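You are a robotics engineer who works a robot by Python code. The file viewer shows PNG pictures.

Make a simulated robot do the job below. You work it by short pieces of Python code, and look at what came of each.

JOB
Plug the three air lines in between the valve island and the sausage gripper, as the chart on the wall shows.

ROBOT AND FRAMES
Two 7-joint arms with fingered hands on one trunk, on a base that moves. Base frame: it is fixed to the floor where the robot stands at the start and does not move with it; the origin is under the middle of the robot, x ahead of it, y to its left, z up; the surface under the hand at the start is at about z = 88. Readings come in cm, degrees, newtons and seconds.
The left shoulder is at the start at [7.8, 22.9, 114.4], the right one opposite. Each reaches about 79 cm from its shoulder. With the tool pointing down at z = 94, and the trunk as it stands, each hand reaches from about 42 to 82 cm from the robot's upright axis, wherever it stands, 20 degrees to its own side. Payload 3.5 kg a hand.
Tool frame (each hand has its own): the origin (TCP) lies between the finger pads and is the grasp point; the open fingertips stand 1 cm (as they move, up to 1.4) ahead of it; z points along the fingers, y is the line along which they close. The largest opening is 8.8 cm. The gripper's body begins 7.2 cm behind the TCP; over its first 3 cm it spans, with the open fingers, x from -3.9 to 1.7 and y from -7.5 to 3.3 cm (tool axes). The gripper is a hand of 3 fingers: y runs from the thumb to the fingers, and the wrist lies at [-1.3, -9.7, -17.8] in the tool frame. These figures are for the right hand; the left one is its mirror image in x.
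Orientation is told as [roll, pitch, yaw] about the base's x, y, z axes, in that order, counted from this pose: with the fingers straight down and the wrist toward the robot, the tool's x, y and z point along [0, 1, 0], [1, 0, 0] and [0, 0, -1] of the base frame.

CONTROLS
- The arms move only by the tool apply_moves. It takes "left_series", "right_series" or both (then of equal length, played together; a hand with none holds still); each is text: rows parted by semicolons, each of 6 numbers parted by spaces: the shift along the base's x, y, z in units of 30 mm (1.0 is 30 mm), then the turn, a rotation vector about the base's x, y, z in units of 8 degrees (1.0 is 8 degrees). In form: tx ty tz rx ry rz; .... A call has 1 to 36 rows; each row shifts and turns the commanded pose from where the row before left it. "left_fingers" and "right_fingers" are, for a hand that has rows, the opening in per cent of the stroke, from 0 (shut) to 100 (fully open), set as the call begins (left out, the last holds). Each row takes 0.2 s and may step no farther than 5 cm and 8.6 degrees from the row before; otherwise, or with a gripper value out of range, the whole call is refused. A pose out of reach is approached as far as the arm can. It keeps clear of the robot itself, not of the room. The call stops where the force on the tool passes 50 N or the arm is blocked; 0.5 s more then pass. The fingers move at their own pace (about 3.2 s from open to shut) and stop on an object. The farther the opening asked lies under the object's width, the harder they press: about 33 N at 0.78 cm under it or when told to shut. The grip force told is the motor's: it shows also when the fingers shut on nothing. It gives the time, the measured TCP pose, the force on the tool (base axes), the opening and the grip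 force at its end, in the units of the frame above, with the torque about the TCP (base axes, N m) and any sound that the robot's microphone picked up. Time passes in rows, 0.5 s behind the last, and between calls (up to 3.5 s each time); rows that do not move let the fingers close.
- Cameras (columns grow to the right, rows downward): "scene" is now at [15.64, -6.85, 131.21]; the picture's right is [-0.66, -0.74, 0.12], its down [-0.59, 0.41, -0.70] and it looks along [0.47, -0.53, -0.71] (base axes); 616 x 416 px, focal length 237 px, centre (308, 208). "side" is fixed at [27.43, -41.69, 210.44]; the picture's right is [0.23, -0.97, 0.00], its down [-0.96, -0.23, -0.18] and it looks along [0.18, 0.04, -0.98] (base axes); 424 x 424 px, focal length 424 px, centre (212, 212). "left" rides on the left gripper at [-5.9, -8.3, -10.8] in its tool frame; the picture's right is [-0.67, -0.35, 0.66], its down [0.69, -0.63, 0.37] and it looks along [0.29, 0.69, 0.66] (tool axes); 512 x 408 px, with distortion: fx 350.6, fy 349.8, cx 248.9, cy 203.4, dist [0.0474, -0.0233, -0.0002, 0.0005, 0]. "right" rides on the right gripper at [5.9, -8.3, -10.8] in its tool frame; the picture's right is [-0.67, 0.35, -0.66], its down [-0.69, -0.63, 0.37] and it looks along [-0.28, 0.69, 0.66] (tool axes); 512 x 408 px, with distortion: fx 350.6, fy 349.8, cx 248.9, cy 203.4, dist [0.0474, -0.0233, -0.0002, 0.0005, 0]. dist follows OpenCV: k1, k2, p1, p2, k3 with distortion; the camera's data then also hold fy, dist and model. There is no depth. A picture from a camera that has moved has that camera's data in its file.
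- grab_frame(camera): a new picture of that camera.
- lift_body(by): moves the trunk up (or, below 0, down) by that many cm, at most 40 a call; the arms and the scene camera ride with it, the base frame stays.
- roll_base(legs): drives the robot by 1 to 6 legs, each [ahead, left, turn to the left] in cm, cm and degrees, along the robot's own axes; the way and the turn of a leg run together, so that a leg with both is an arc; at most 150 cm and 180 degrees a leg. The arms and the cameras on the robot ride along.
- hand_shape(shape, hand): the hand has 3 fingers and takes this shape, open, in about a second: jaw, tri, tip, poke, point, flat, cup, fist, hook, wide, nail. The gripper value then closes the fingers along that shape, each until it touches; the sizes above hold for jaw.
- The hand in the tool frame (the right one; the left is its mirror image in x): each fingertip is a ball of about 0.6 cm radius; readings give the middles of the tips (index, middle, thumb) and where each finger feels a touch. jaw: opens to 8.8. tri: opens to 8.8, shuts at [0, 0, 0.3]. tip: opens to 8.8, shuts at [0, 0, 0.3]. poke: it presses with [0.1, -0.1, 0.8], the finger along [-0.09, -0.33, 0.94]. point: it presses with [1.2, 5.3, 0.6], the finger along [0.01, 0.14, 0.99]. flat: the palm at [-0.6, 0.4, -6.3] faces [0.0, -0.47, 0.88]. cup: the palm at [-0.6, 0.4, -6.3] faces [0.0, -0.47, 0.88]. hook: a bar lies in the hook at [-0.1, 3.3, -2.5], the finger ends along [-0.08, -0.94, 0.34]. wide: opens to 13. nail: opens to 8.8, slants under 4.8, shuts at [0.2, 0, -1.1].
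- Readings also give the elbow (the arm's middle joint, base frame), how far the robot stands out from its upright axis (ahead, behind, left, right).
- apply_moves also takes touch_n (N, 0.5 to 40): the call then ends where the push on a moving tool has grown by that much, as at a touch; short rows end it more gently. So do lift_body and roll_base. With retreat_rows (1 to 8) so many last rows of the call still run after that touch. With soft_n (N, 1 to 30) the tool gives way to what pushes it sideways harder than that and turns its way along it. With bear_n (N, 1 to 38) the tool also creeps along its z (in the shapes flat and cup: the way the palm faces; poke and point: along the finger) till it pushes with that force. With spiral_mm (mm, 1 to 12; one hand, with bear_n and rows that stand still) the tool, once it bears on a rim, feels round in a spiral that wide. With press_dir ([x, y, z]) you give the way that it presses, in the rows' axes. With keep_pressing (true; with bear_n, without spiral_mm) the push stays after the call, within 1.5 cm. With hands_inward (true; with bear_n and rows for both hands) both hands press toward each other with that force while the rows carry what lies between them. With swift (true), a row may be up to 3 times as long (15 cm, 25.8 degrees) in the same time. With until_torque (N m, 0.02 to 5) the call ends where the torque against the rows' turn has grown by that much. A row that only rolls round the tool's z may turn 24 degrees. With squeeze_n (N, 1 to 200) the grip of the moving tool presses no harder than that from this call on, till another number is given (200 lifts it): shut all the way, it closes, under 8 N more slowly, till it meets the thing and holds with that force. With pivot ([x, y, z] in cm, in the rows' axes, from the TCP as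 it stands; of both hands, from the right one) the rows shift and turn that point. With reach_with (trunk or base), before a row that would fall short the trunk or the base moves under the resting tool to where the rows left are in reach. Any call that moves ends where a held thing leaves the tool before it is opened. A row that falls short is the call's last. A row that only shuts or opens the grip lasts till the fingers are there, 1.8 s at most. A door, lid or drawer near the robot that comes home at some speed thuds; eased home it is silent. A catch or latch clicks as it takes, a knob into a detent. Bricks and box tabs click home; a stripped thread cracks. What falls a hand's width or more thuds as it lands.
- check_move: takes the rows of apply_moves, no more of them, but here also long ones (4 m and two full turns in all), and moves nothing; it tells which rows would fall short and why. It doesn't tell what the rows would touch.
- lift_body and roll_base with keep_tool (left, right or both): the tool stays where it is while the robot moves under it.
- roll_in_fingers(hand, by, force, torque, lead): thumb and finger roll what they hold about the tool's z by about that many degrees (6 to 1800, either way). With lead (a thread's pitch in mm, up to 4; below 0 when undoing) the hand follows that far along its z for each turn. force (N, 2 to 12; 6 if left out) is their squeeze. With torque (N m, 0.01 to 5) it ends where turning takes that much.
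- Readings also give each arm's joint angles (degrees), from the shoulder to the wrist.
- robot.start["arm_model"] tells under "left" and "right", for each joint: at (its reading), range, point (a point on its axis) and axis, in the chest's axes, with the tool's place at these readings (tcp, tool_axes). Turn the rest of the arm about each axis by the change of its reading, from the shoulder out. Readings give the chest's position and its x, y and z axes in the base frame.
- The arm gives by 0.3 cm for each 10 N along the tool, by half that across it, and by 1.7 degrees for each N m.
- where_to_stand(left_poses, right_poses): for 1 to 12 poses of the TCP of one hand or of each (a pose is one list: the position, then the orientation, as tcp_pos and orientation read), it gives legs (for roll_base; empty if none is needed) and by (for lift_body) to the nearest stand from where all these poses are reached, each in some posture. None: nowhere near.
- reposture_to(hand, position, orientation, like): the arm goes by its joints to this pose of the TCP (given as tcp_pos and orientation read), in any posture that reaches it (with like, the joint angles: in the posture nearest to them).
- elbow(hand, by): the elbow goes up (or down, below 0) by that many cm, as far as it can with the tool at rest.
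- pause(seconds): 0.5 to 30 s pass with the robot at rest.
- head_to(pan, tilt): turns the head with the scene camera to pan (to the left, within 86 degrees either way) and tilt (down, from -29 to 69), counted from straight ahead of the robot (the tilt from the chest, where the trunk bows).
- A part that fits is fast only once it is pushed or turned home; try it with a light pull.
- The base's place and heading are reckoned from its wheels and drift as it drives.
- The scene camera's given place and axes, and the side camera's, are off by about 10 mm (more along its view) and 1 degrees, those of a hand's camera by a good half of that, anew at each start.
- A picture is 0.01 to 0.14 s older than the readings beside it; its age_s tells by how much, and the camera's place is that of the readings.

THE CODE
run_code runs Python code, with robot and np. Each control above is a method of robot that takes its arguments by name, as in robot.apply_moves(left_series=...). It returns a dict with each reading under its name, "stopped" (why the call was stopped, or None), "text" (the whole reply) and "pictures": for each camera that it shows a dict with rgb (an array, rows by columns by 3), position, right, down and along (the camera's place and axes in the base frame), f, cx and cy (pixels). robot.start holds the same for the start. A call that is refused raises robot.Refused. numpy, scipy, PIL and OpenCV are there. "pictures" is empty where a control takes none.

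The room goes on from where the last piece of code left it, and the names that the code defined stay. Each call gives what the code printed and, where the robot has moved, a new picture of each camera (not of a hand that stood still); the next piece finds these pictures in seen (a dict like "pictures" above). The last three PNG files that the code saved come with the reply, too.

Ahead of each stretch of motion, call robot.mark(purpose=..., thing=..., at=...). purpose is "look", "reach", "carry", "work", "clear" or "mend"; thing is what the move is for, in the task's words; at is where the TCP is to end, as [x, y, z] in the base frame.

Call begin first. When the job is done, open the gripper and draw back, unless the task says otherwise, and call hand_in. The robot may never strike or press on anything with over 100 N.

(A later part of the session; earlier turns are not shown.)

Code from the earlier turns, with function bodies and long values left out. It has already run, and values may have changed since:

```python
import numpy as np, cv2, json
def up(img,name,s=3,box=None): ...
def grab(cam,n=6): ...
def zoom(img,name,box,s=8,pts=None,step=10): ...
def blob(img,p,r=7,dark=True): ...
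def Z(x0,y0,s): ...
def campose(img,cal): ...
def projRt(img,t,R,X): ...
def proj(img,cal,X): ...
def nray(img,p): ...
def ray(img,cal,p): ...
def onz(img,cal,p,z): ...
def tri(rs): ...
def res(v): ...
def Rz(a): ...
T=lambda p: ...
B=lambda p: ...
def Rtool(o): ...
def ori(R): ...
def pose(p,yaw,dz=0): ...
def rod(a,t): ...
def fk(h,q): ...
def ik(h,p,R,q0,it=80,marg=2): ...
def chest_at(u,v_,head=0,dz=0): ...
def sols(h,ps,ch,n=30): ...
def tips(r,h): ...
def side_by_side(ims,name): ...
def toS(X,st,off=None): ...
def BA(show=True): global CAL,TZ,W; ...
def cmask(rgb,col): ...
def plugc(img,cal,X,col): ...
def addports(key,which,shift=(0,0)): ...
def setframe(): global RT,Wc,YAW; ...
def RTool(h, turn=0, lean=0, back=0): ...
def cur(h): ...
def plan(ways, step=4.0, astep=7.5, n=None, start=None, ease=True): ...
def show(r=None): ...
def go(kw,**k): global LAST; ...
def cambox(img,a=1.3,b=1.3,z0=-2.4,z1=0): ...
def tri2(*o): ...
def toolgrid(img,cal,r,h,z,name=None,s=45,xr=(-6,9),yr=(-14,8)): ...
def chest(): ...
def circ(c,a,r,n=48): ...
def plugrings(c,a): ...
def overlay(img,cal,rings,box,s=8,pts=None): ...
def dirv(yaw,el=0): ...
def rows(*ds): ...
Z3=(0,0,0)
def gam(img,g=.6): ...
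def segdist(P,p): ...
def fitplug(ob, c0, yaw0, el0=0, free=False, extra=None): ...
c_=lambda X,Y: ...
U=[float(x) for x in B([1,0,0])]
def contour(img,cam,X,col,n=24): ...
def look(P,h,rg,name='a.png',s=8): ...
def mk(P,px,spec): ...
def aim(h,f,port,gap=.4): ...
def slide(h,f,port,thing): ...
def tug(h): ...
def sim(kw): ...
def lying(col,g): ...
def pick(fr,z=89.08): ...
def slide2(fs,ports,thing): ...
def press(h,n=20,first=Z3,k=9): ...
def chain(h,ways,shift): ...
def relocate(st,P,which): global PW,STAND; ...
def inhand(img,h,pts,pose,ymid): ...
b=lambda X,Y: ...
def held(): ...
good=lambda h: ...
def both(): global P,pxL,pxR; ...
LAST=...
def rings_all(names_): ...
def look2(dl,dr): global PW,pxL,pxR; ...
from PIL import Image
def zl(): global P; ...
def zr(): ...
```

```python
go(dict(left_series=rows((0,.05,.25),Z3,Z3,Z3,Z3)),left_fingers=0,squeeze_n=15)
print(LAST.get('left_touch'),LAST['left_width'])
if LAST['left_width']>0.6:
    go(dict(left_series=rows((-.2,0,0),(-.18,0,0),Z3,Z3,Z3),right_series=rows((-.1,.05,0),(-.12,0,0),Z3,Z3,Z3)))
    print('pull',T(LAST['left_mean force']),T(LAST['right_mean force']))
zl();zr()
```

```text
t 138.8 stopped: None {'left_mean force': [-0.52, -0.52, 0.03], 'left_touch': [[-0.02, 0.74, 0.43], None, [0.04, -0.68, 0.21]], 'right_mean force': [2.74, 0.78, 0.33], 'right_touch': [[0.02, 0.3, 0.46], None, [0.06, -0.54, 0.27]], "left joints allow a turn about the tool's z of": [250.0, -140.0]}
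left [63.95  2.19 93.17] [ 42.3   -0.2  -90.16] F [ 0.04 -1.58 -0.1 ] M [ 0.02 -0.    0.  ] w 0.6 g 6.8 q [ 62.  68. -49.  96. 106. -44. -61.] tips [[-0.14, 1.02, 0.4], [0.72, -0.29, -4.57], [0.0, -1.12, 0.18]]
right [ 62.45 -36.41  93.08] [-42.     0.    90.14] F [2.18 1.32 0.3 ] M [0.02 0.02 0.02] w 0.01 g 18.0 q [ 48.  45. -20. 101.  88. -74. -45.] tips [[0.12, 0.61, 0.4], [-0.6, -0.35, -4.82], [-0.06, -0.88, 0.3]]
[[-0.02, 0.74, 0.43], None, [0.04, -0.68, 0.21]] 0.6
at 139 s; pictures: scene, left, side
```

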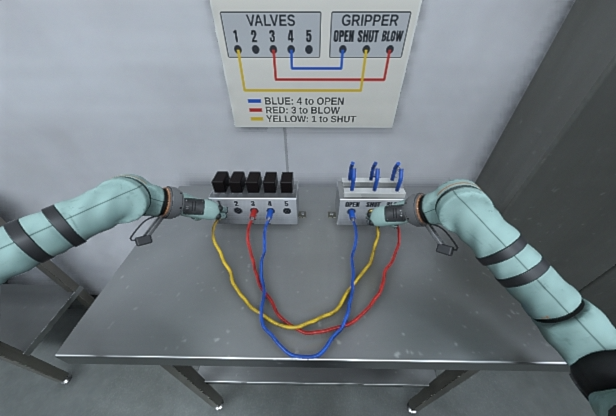

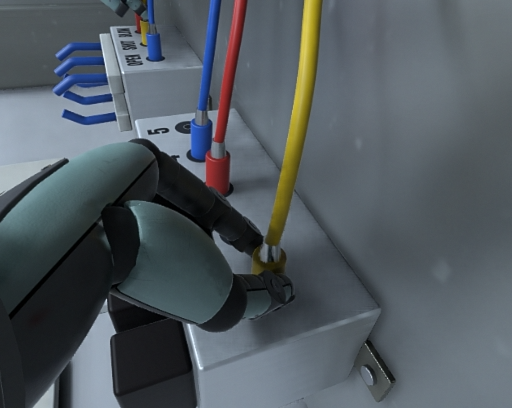

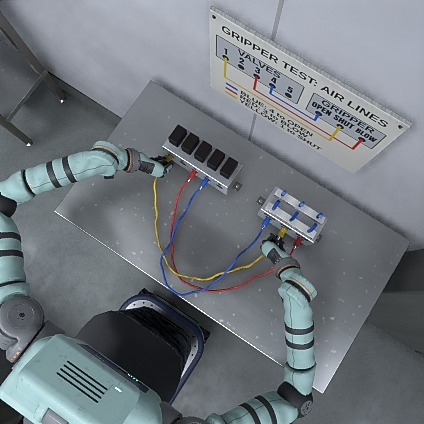

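View /workdir/runs/start0/a.png

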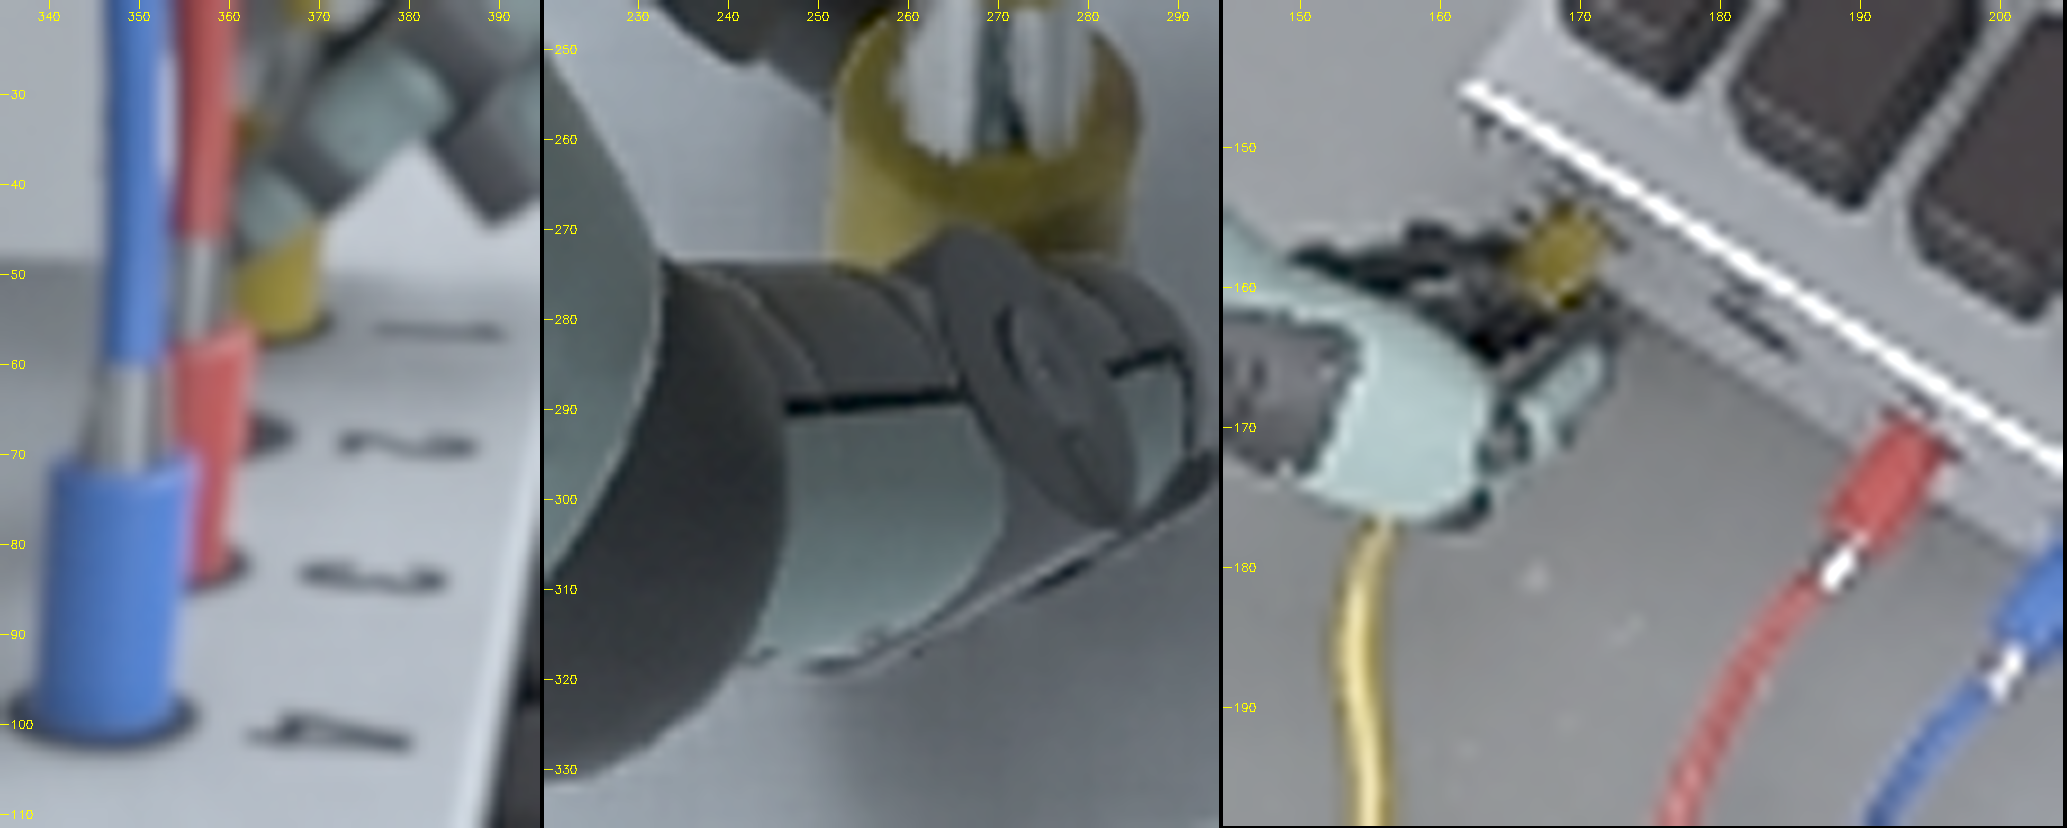

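View /workdir/runs/start0/b.png

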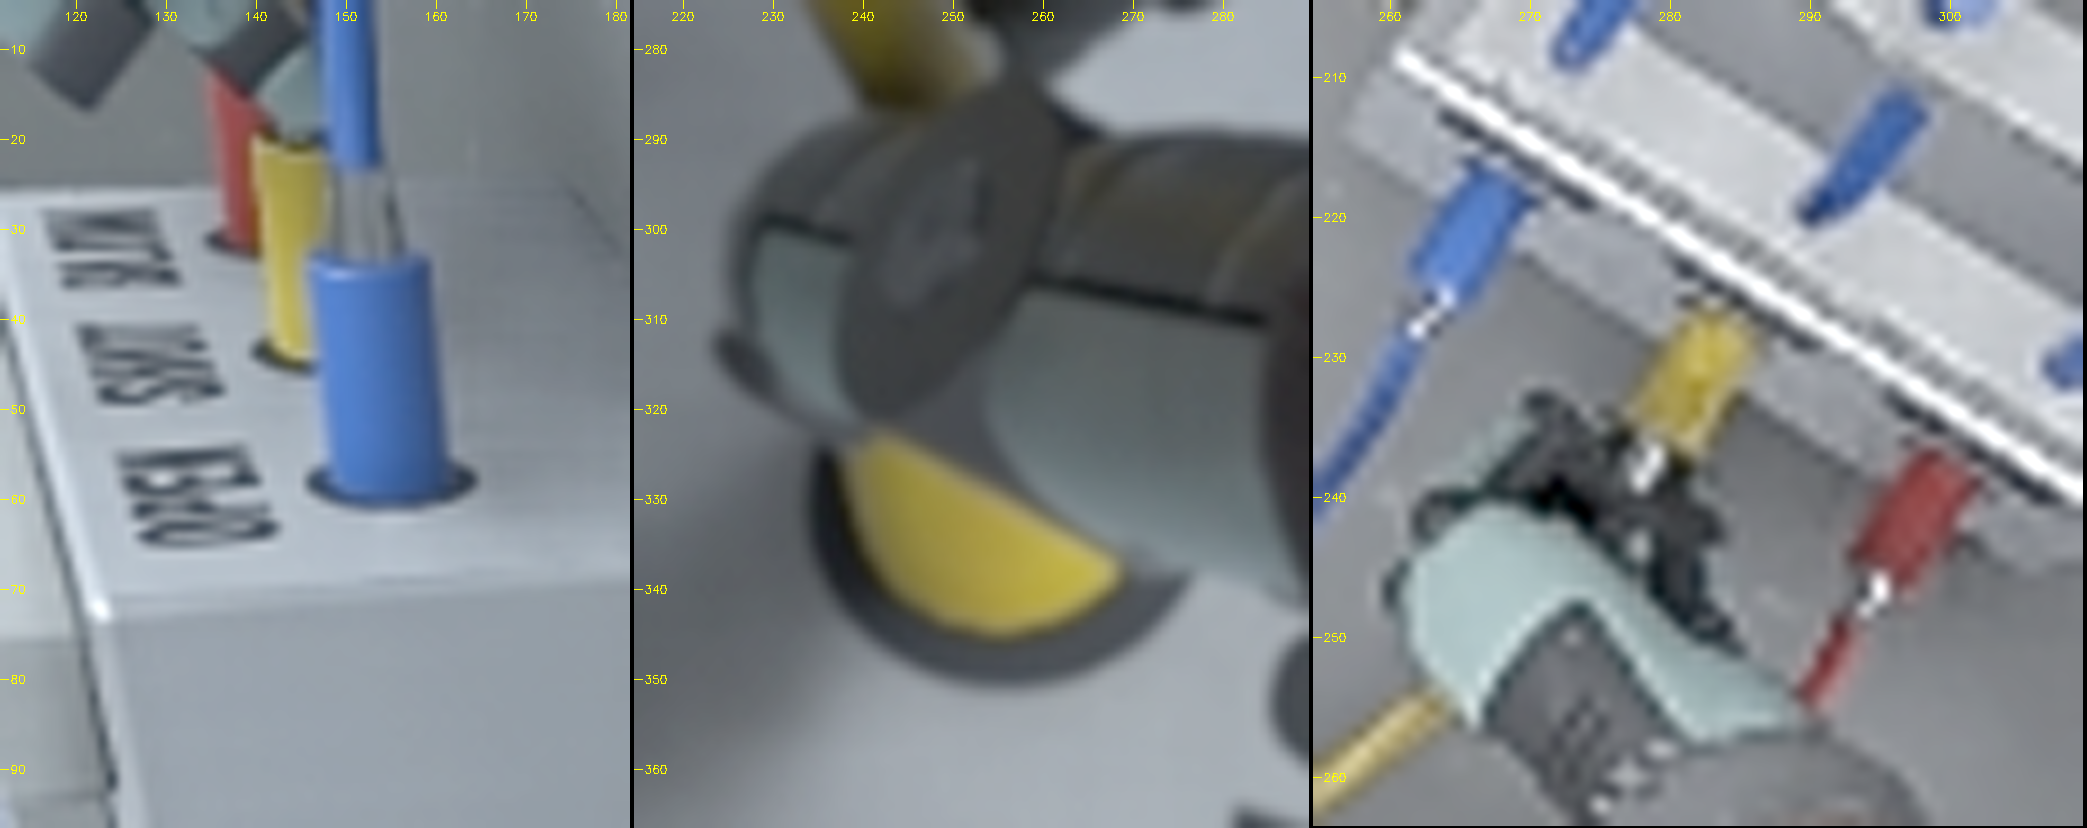

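```python
go(dict(left_series=rows((-.2,-.04,0),(-.2,0,0),Z3,Z3,Z3),right_series=rows((-.12,.05,0),(-.12,0,0),Z3,Z3,Z3)))
print('pull',T(LAST['left_mean force']),T(LAST['right_mean force']))
zl();zr()
```

```text
t 140.2 stopped: None {'left_mean force': [3.71, -0.93, -0.08], 'left_touch': [[-0.21, 0.64, 0.34], None, [0.07, -0.86, 0.18]], 'right_mean force': [5.88, -1.18, 0.1], 'right_touch': [[0.05, 0.23, 0.42], None, [-0.18, -0.51, 0.29]], "left joints allow a turn about the tool's z of": [250.0, -140.0], "right joints allow a turn about the tool's z of": [100.0, -260.0]}
left [63.61  2.09 93.14] [ 42.3   -0.2  -90.06] F [ 3.19  0.3  -0.6 ] M [-0.03  0.01  0.01] w 0.59 g 14.6 q [ 62.  69. -49.  97. 105. -44. -60.] tips [[-0.2, 0.82, 0.36], [0.72, -0.25, -4.92], [0.14, -1.16, 0.09]]
right [ 62.27 -36.47  93.08] [-42.     0.    90.14] F [ 6.4   0.82 -0.3 ] M [-0.04 -0.    0.02] w 0.01 g 18.3 q [ 48.  46. -20. 102.  88. -74. -44.] tips [[0.12, 0.61, 0.4], [-0.6, -0.35, -4.82], [-0.01, -0.81, 0.22]]
pull [ 3.81  0.38 -0.08] [5.93 0.89 0.1 ]
at 140 s; pictures: scene, side
```

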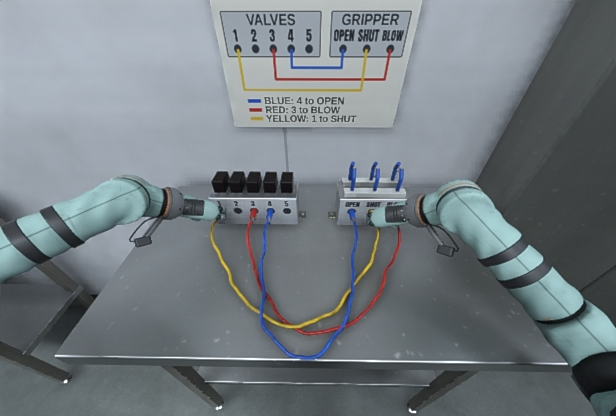

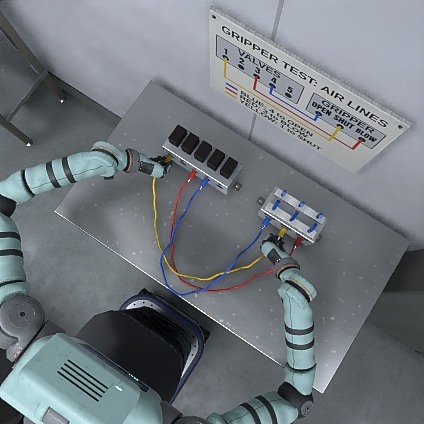

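View /workdir/runs/start0/a.png

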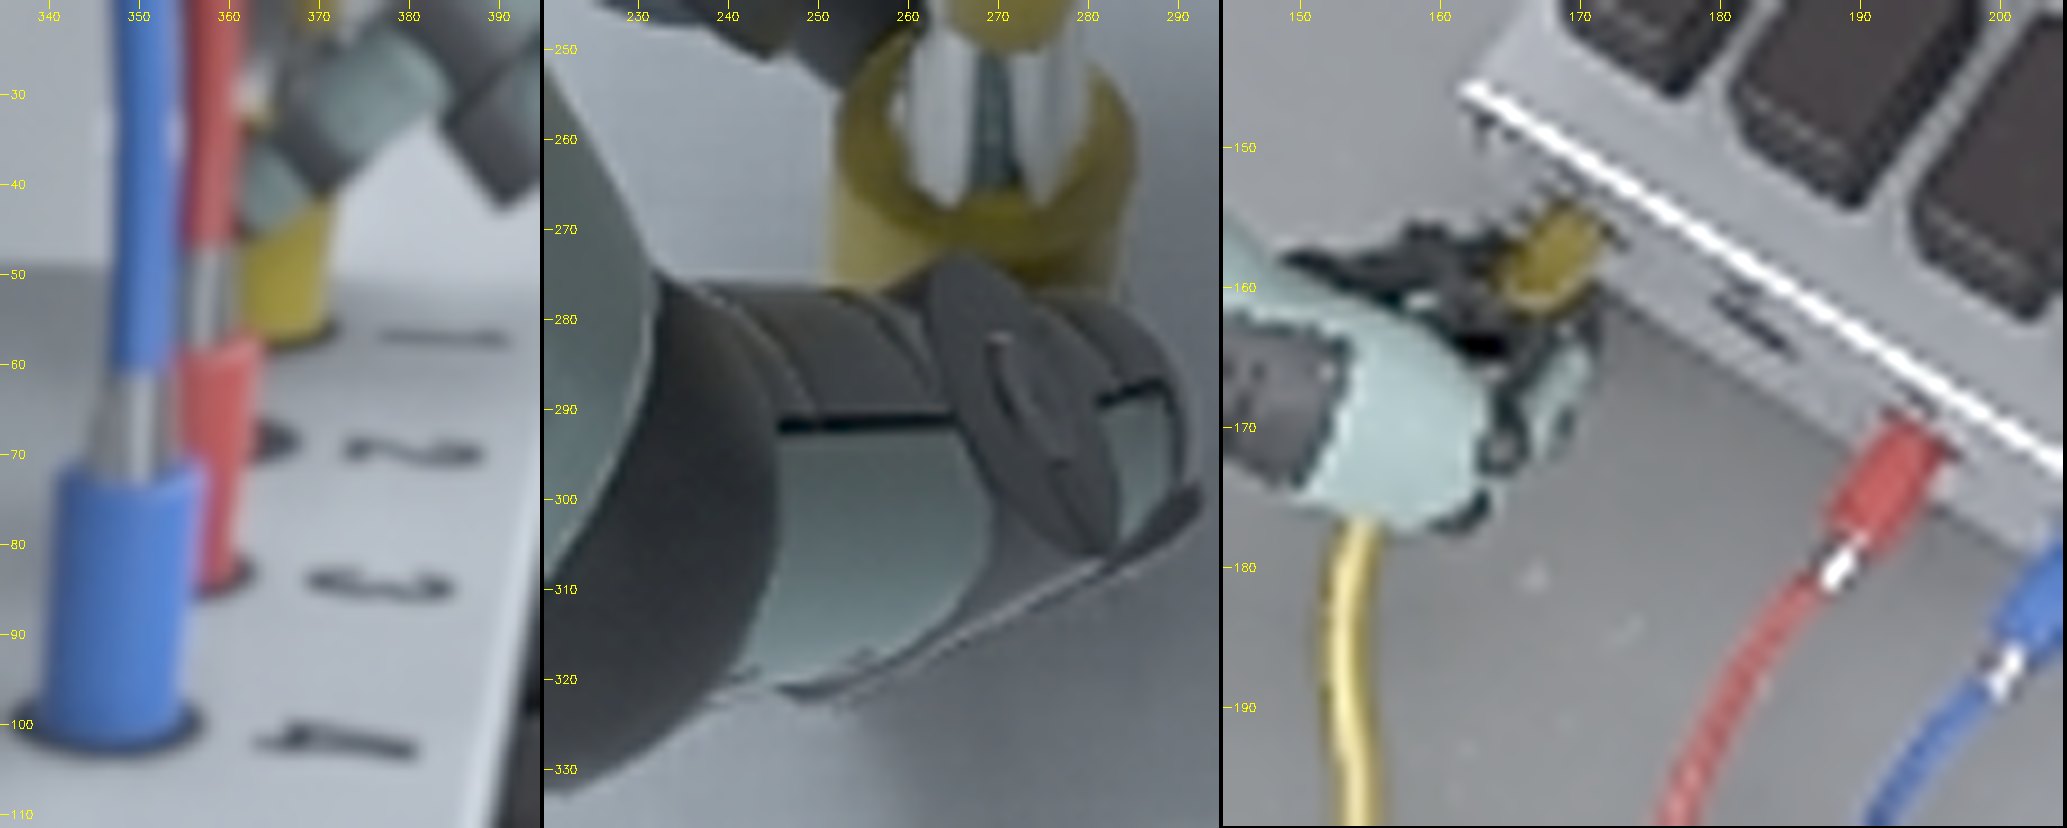

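View /workdir/runs/start0/b.png

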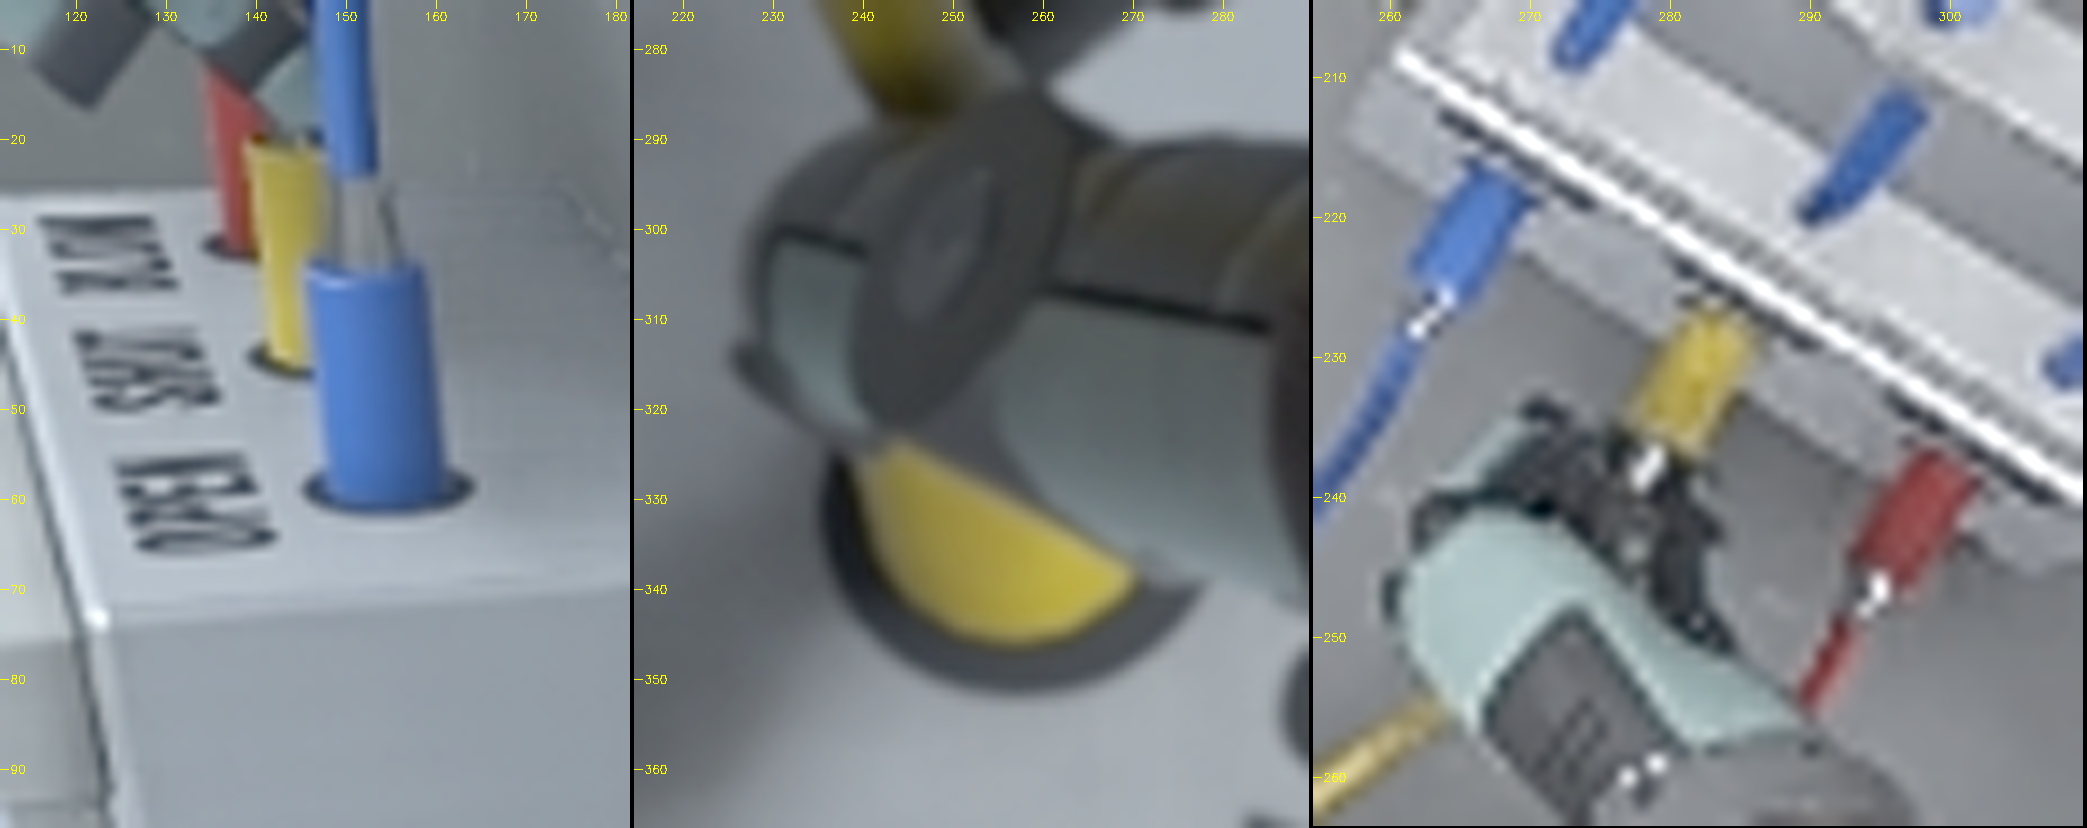

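```python
r1=[Z3]*5+[(-.3,0,.7),(-.6,0,1.5),(-.9,0,2.2)]
r2L=[(-1.3,.6,2.6),(-1.8,1,2.8),(-2,1.2,2.6),(-2,1.2,2.),(-1.5,1,1.3),(-.8,.5,.6)]
r2R=[(a,-b,c) for a,b,c in r2L]
kw=dict(left_series=rows(*r1,*r2L),right_series=rows(*r1,*r2R))
print(robot.check_move(**kw)['text'])
try: sim(kw)
except Exception as e: print(e)
```

```text
every row is in reach
left fingertips at the last pose, as now bent (base frame): [[51.6, -11.5, 109.1], [49.3, -9.5, 113.6], [52.5, -9.6, 109.5]]
right fingertips at the last pose, as now bent (base frame): [[34.1, -56.1, 108.9], [31.0, -56.0, 113.3], [33.7, -57.4, 109.1]]
left [ 64.  99. -37. 116. 133. -52. -57.] 0.0 [[29.0, 28.0, 107.0], [29.0, 28.0, 107.0], [29.0, 28.0, 107.0], [28.0, 28.0, 108.0], [27.0, 30.0, 111.0], [23.0, 31.0, 115.0], [19.0, 33.0, 118.0]]
right [ 49.  72.  -4. 122. 116. -84. -26.] 0.0 [[29.0, -61.0, 96.0], [29.0, -61.0, 96.0], [29.0, -61.0, 96.0], [29.0, -62.0, 97.0], [30.0, -63.0, 100.0], [28.0, -67.0, 104.0], [25.0, -69.0, 107.0]]
at 140 s; pictures: scene, side
```

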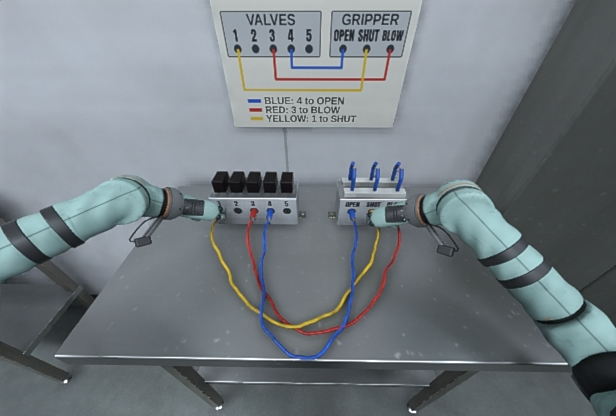

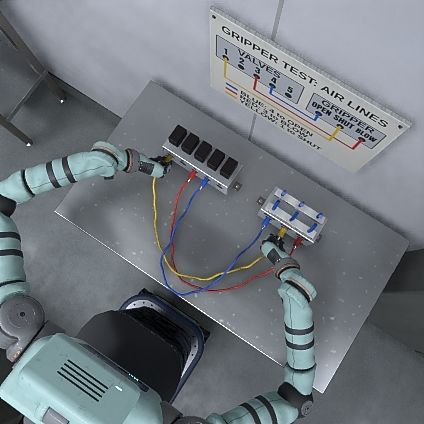

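```python
robot.mark(purpose='clear',thing='yellow air line',at=[float(x) for x in B(np.array([52.4,7.6,109.4]))])
go(dict(left_series=rows(*r1),right_series=rows(*r1)),left_fingers=34,right_fingers=32)
if LAST['stopped'] is None:
    go(dict(left_series=rows(*r2L,Z3,Z3,Z3),right_series=rows(*r2R,Z3,Z3,Z3)),left_fingers=100,right_fingers=100)
P={c:grab(c,6) for c in ['left','right','scene','side']}
side_by_side([zoom(gam(P['scene']),None,(195,160,420,250),8)],'e1.png')
side_by_side([zoom(gam(P['side']),None,(145,135,330,280),9)],'e2.png')
```

```text
t 144.7 stopped: None {"left joints allow a turn about the tool's z of": [220.0, -170.0], "right joints allow a turn about the tool's z of": [110.0, -220.0]}
left [61.73  2.08 97.58] [ 42.3   -0.2  -90.16] F [-0.31 -0.32 -0.1 ] M [-0.02  0.02 -0.04] w 2.99 g 0.0 q [ 65.  74. -48. 102. 108. -47. -55.] tips [[0.03, 2.13, 0.45], [0.65, -0.31, -4.0], [0.0, -2.25, 0.28]]
right [ 60.36 -36.33  97.55] [-42.     0.    90.14] F [0.32 0.01 0.4 ] M [-0.01  0.01 -0.01] w 3.0 g 0.0 q [ 51.  50. -19. 107.  92. -77. -37.] tips [[0.04, 2.0, 0.31], [-0.74, -0.29, -4.02], [-0.04, -2.13, 0.22]]
t 146.6 stopped: None {'left_mean force': [-0.19, 0.2, -0.11], 'right_mean force': [-0.17, -0.11, -0.06], "left joints allow a turn about the tool's z of": [210.0, -30.0], "right joints allow a turn about the tool's z of": [70.0, -230.0]}
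left [ 52.35   7.42 109.5 ] [ 42.3   -0.2  -90.06] F [-0.02  0.63 -0.7 ] M [-0.01 -0.01  0.04] w 8.55 g 0.1 q [ 63.  99. -35. 116. 133. -53. -57.] tips [[-0.05, 4.76, 0.3], [0.65, -0.31, -4.0], [-0.06, -5.0, 0.12]]
right [ 50.95 -41.67 109.37] [-41.9    0.1   90.14] F [ 0.92 -0.2   0.3 ] M [-0.02 -0.01  0.02] w 7.81 g 0.0 q [ 50.  72.  -5. 122. 116. -84. -24.] tips [[0.03, 4.93, 0.17], [-0.74, -0.29, -4.02], [0.03, -5.07, 0.09]]
at 159 s; pictures: scene, right, left, side, e1.png, e2.png
```

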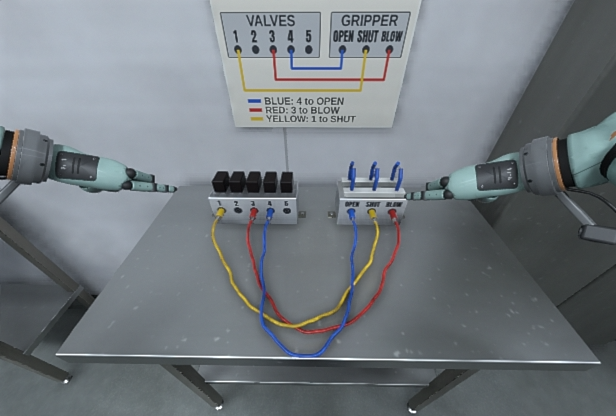

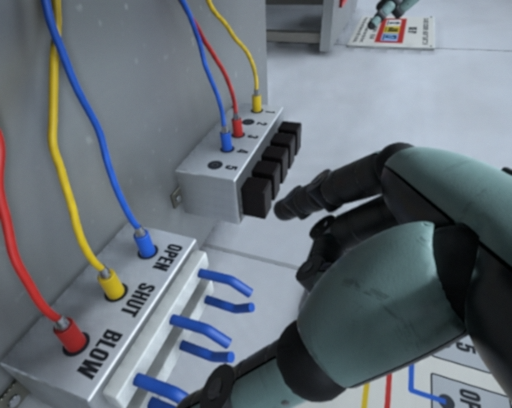

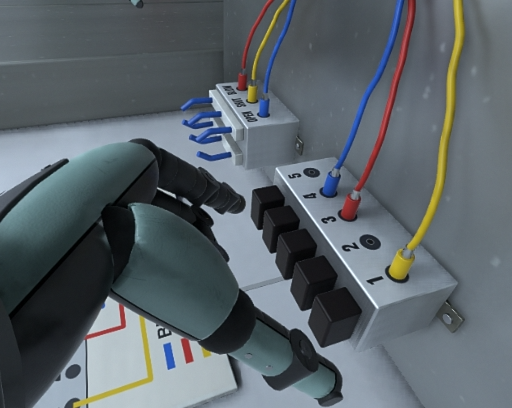

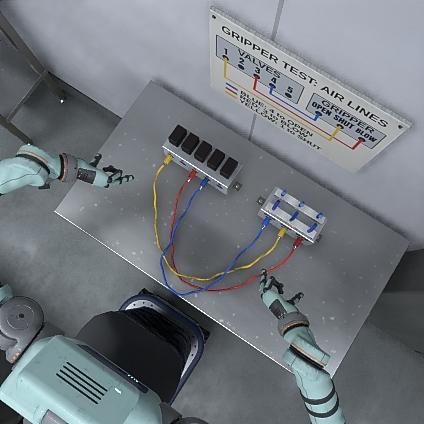

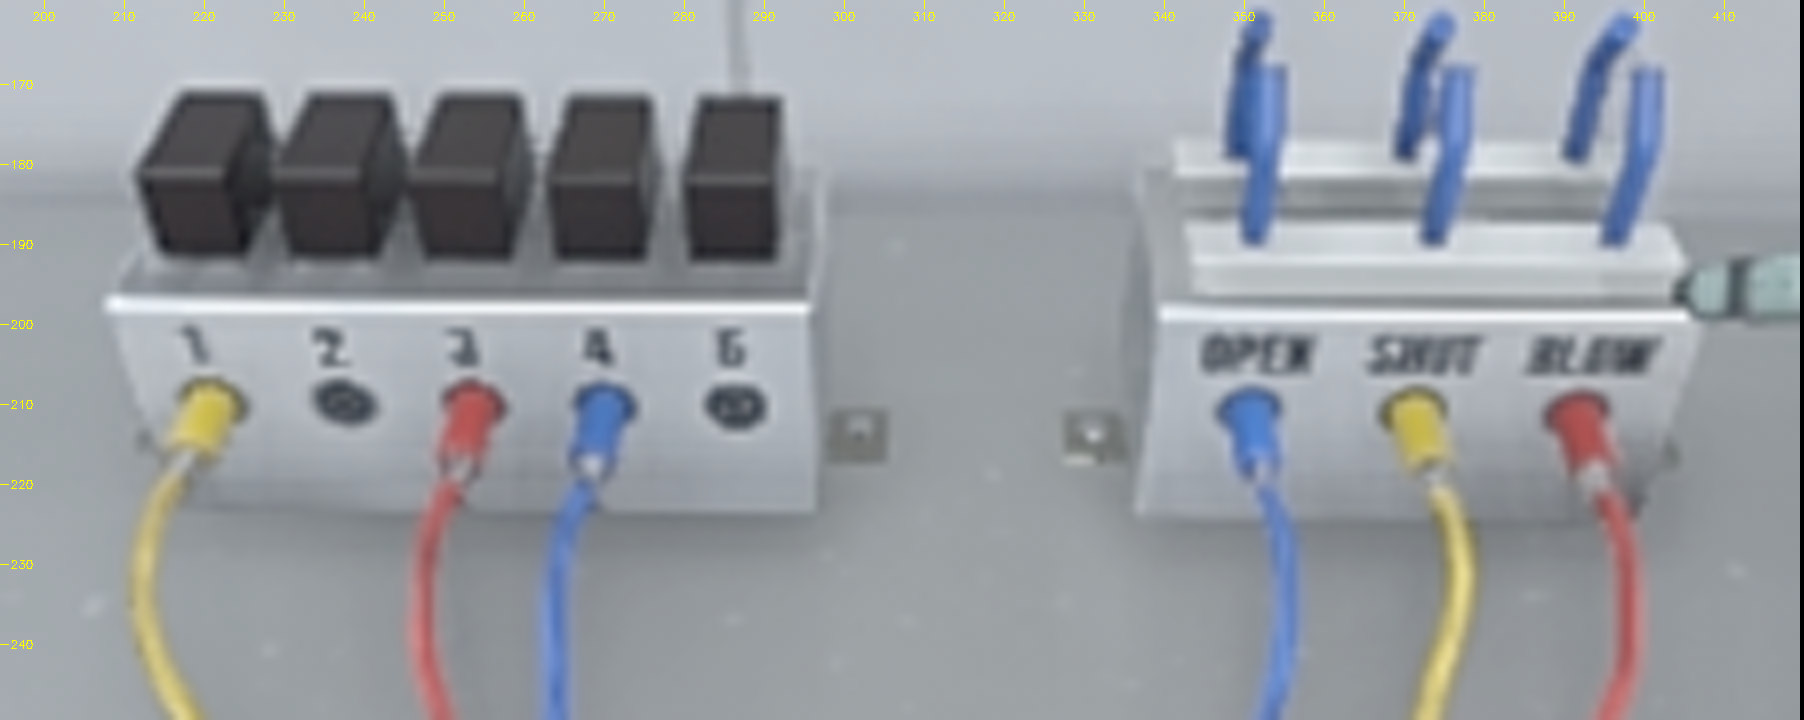

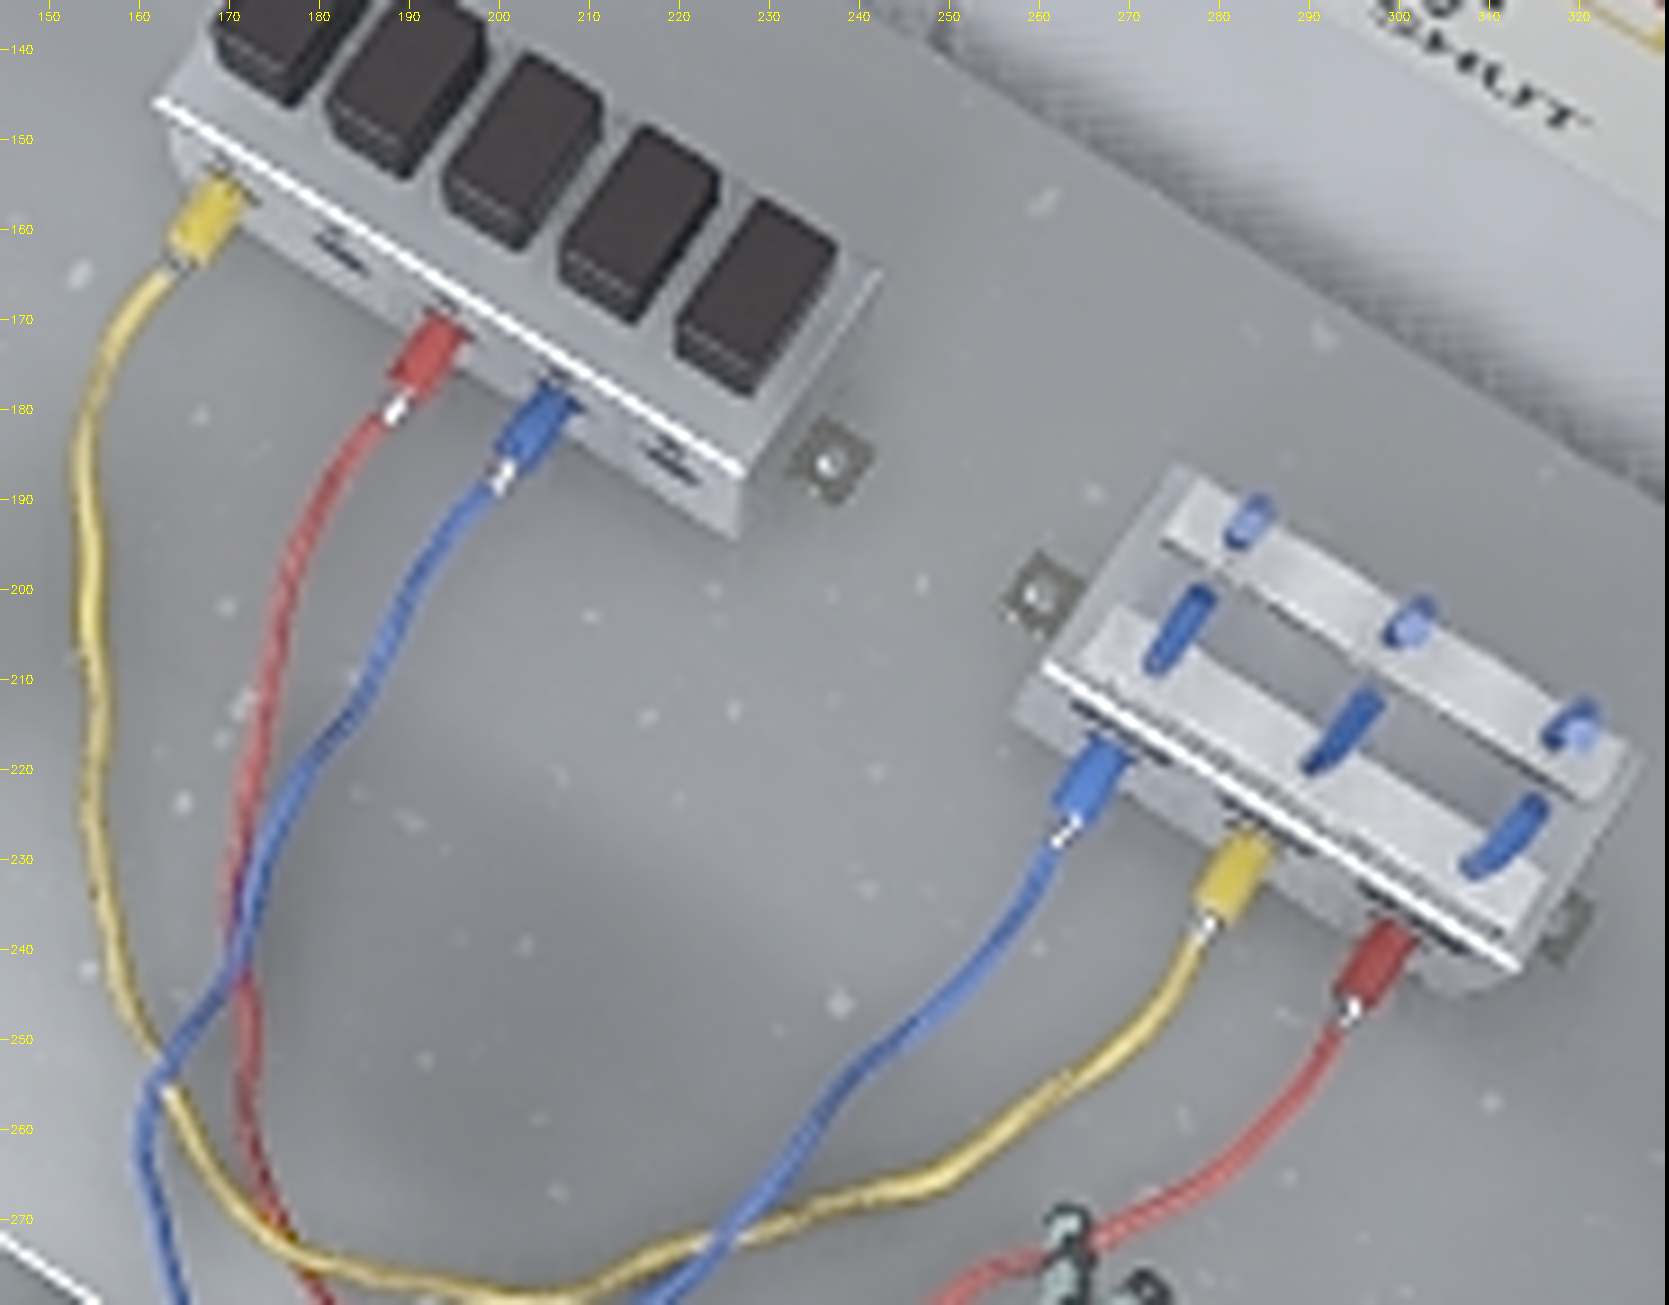

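```python
side_by_side([zoom(gam(P['left']),None,(310,155,440,295),8),zoom(gam(P['right']),None,(205,80,285,165),12)],'f1.png')
side_by_side([zoom(gam(P['right']),None,(40,215,180,370),7),zoom(gam(P['left']),None,(220,55,290,130),13)],'f2.png')
```

```text
at 159 s; pictures: f2.png
```

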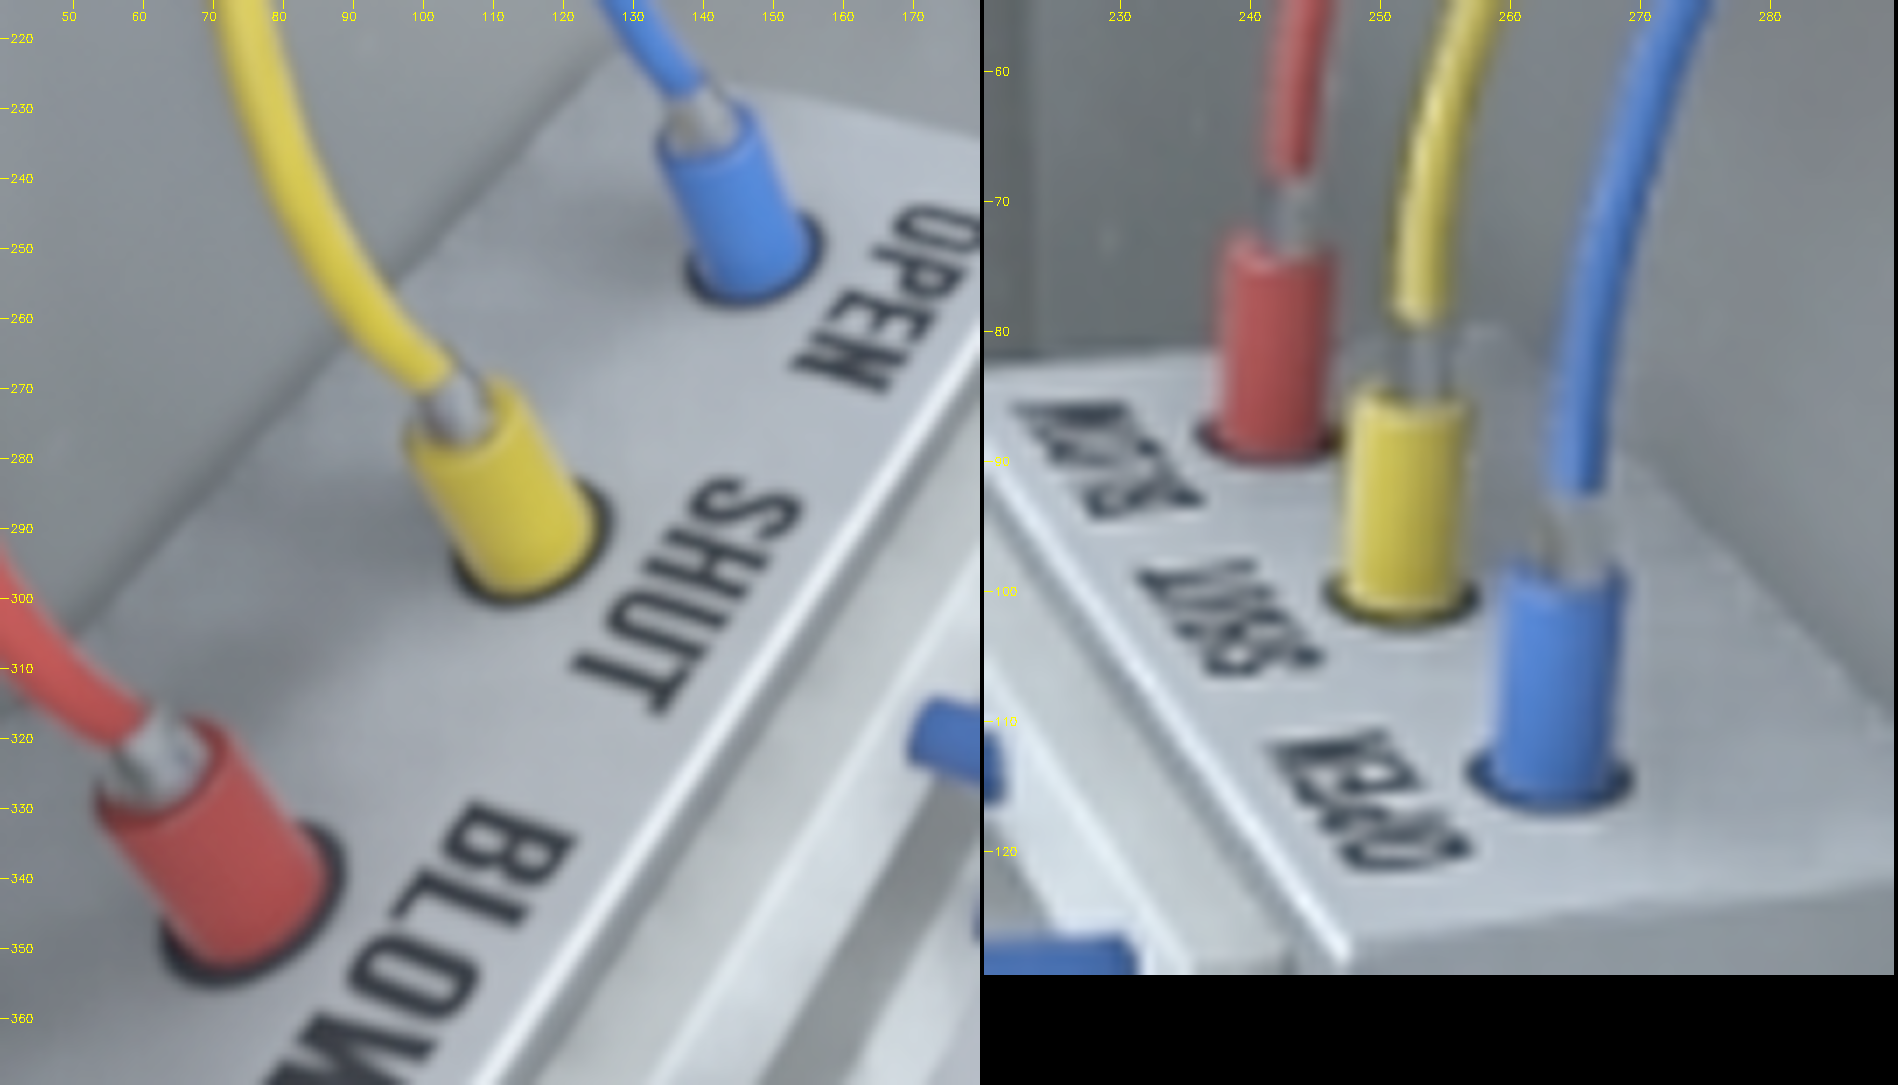

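View /workdir/runs/start0/f1.png

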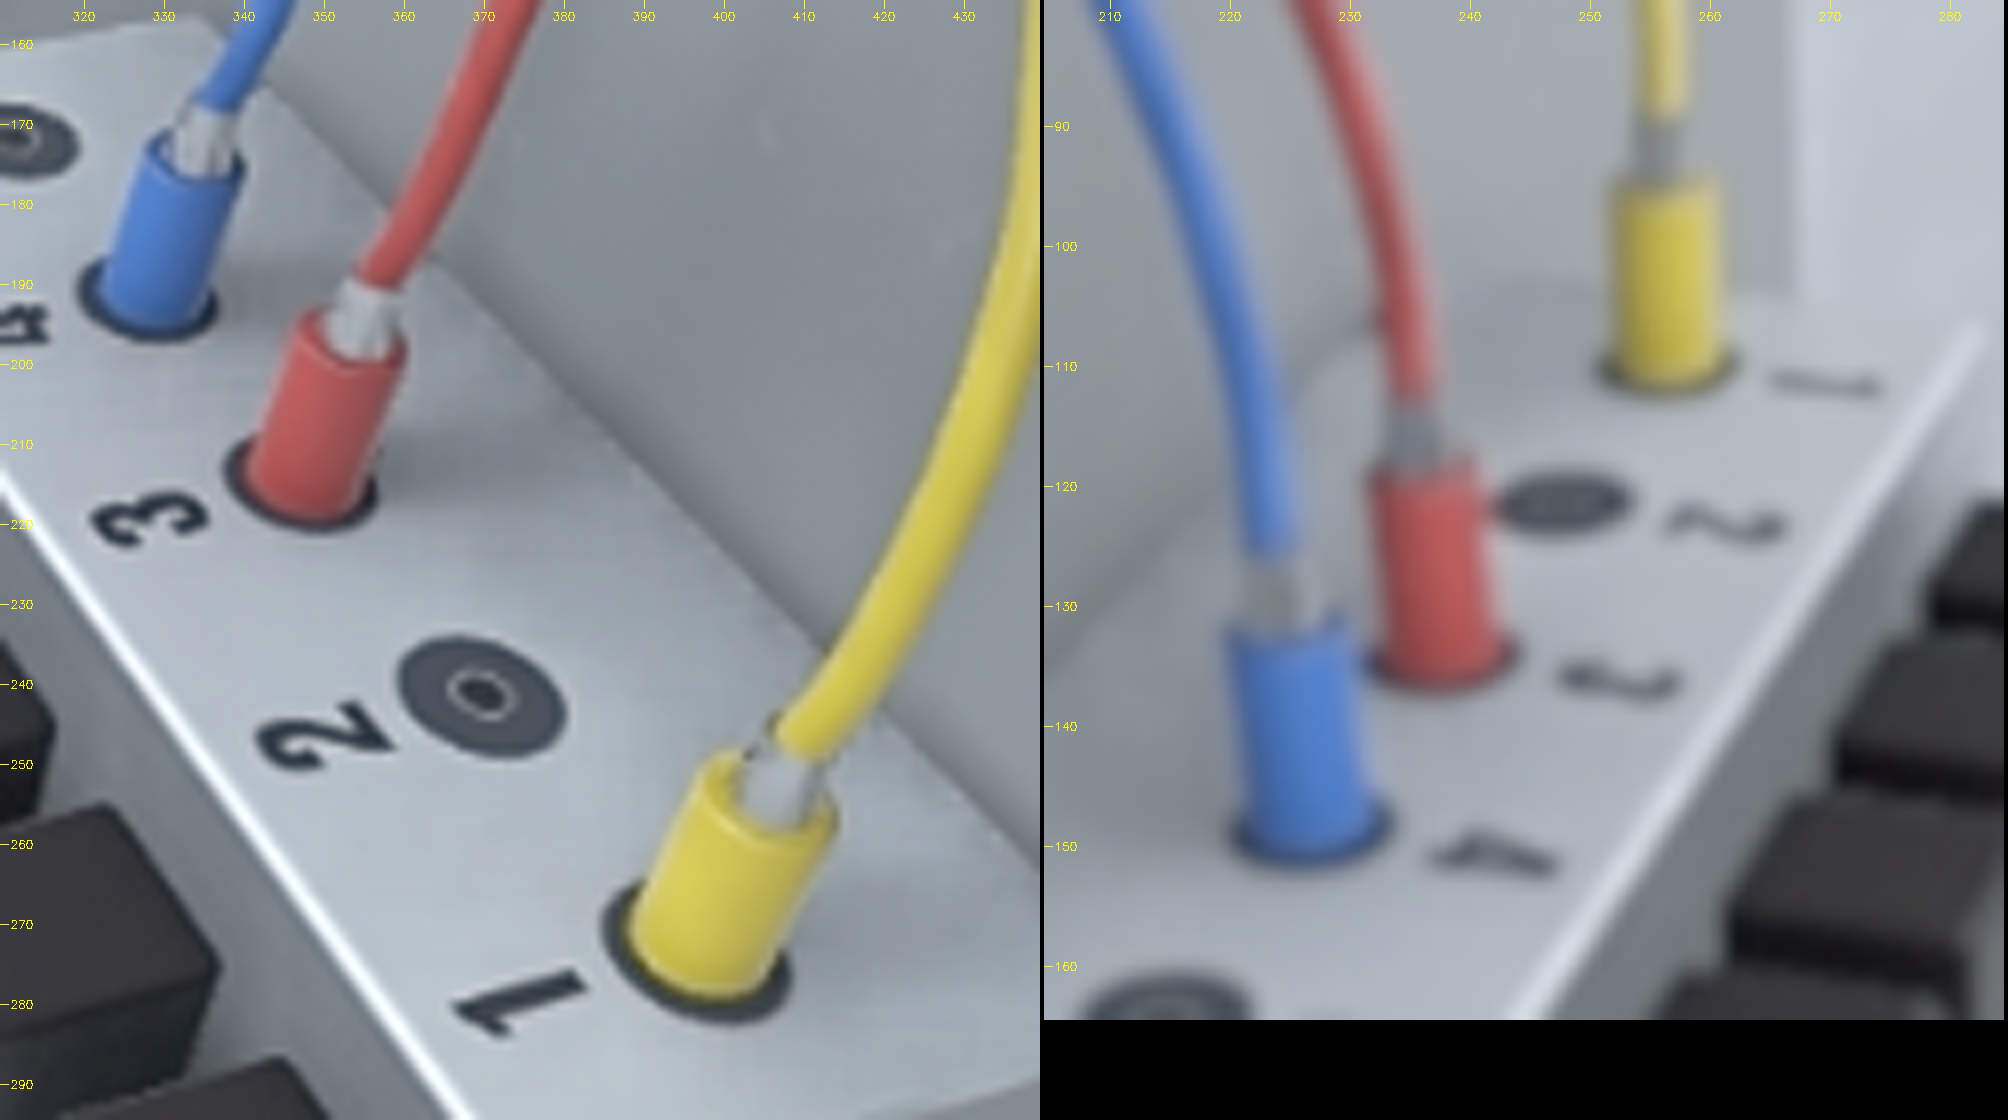

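Request:
hand_in()

```text
Handed in.
```

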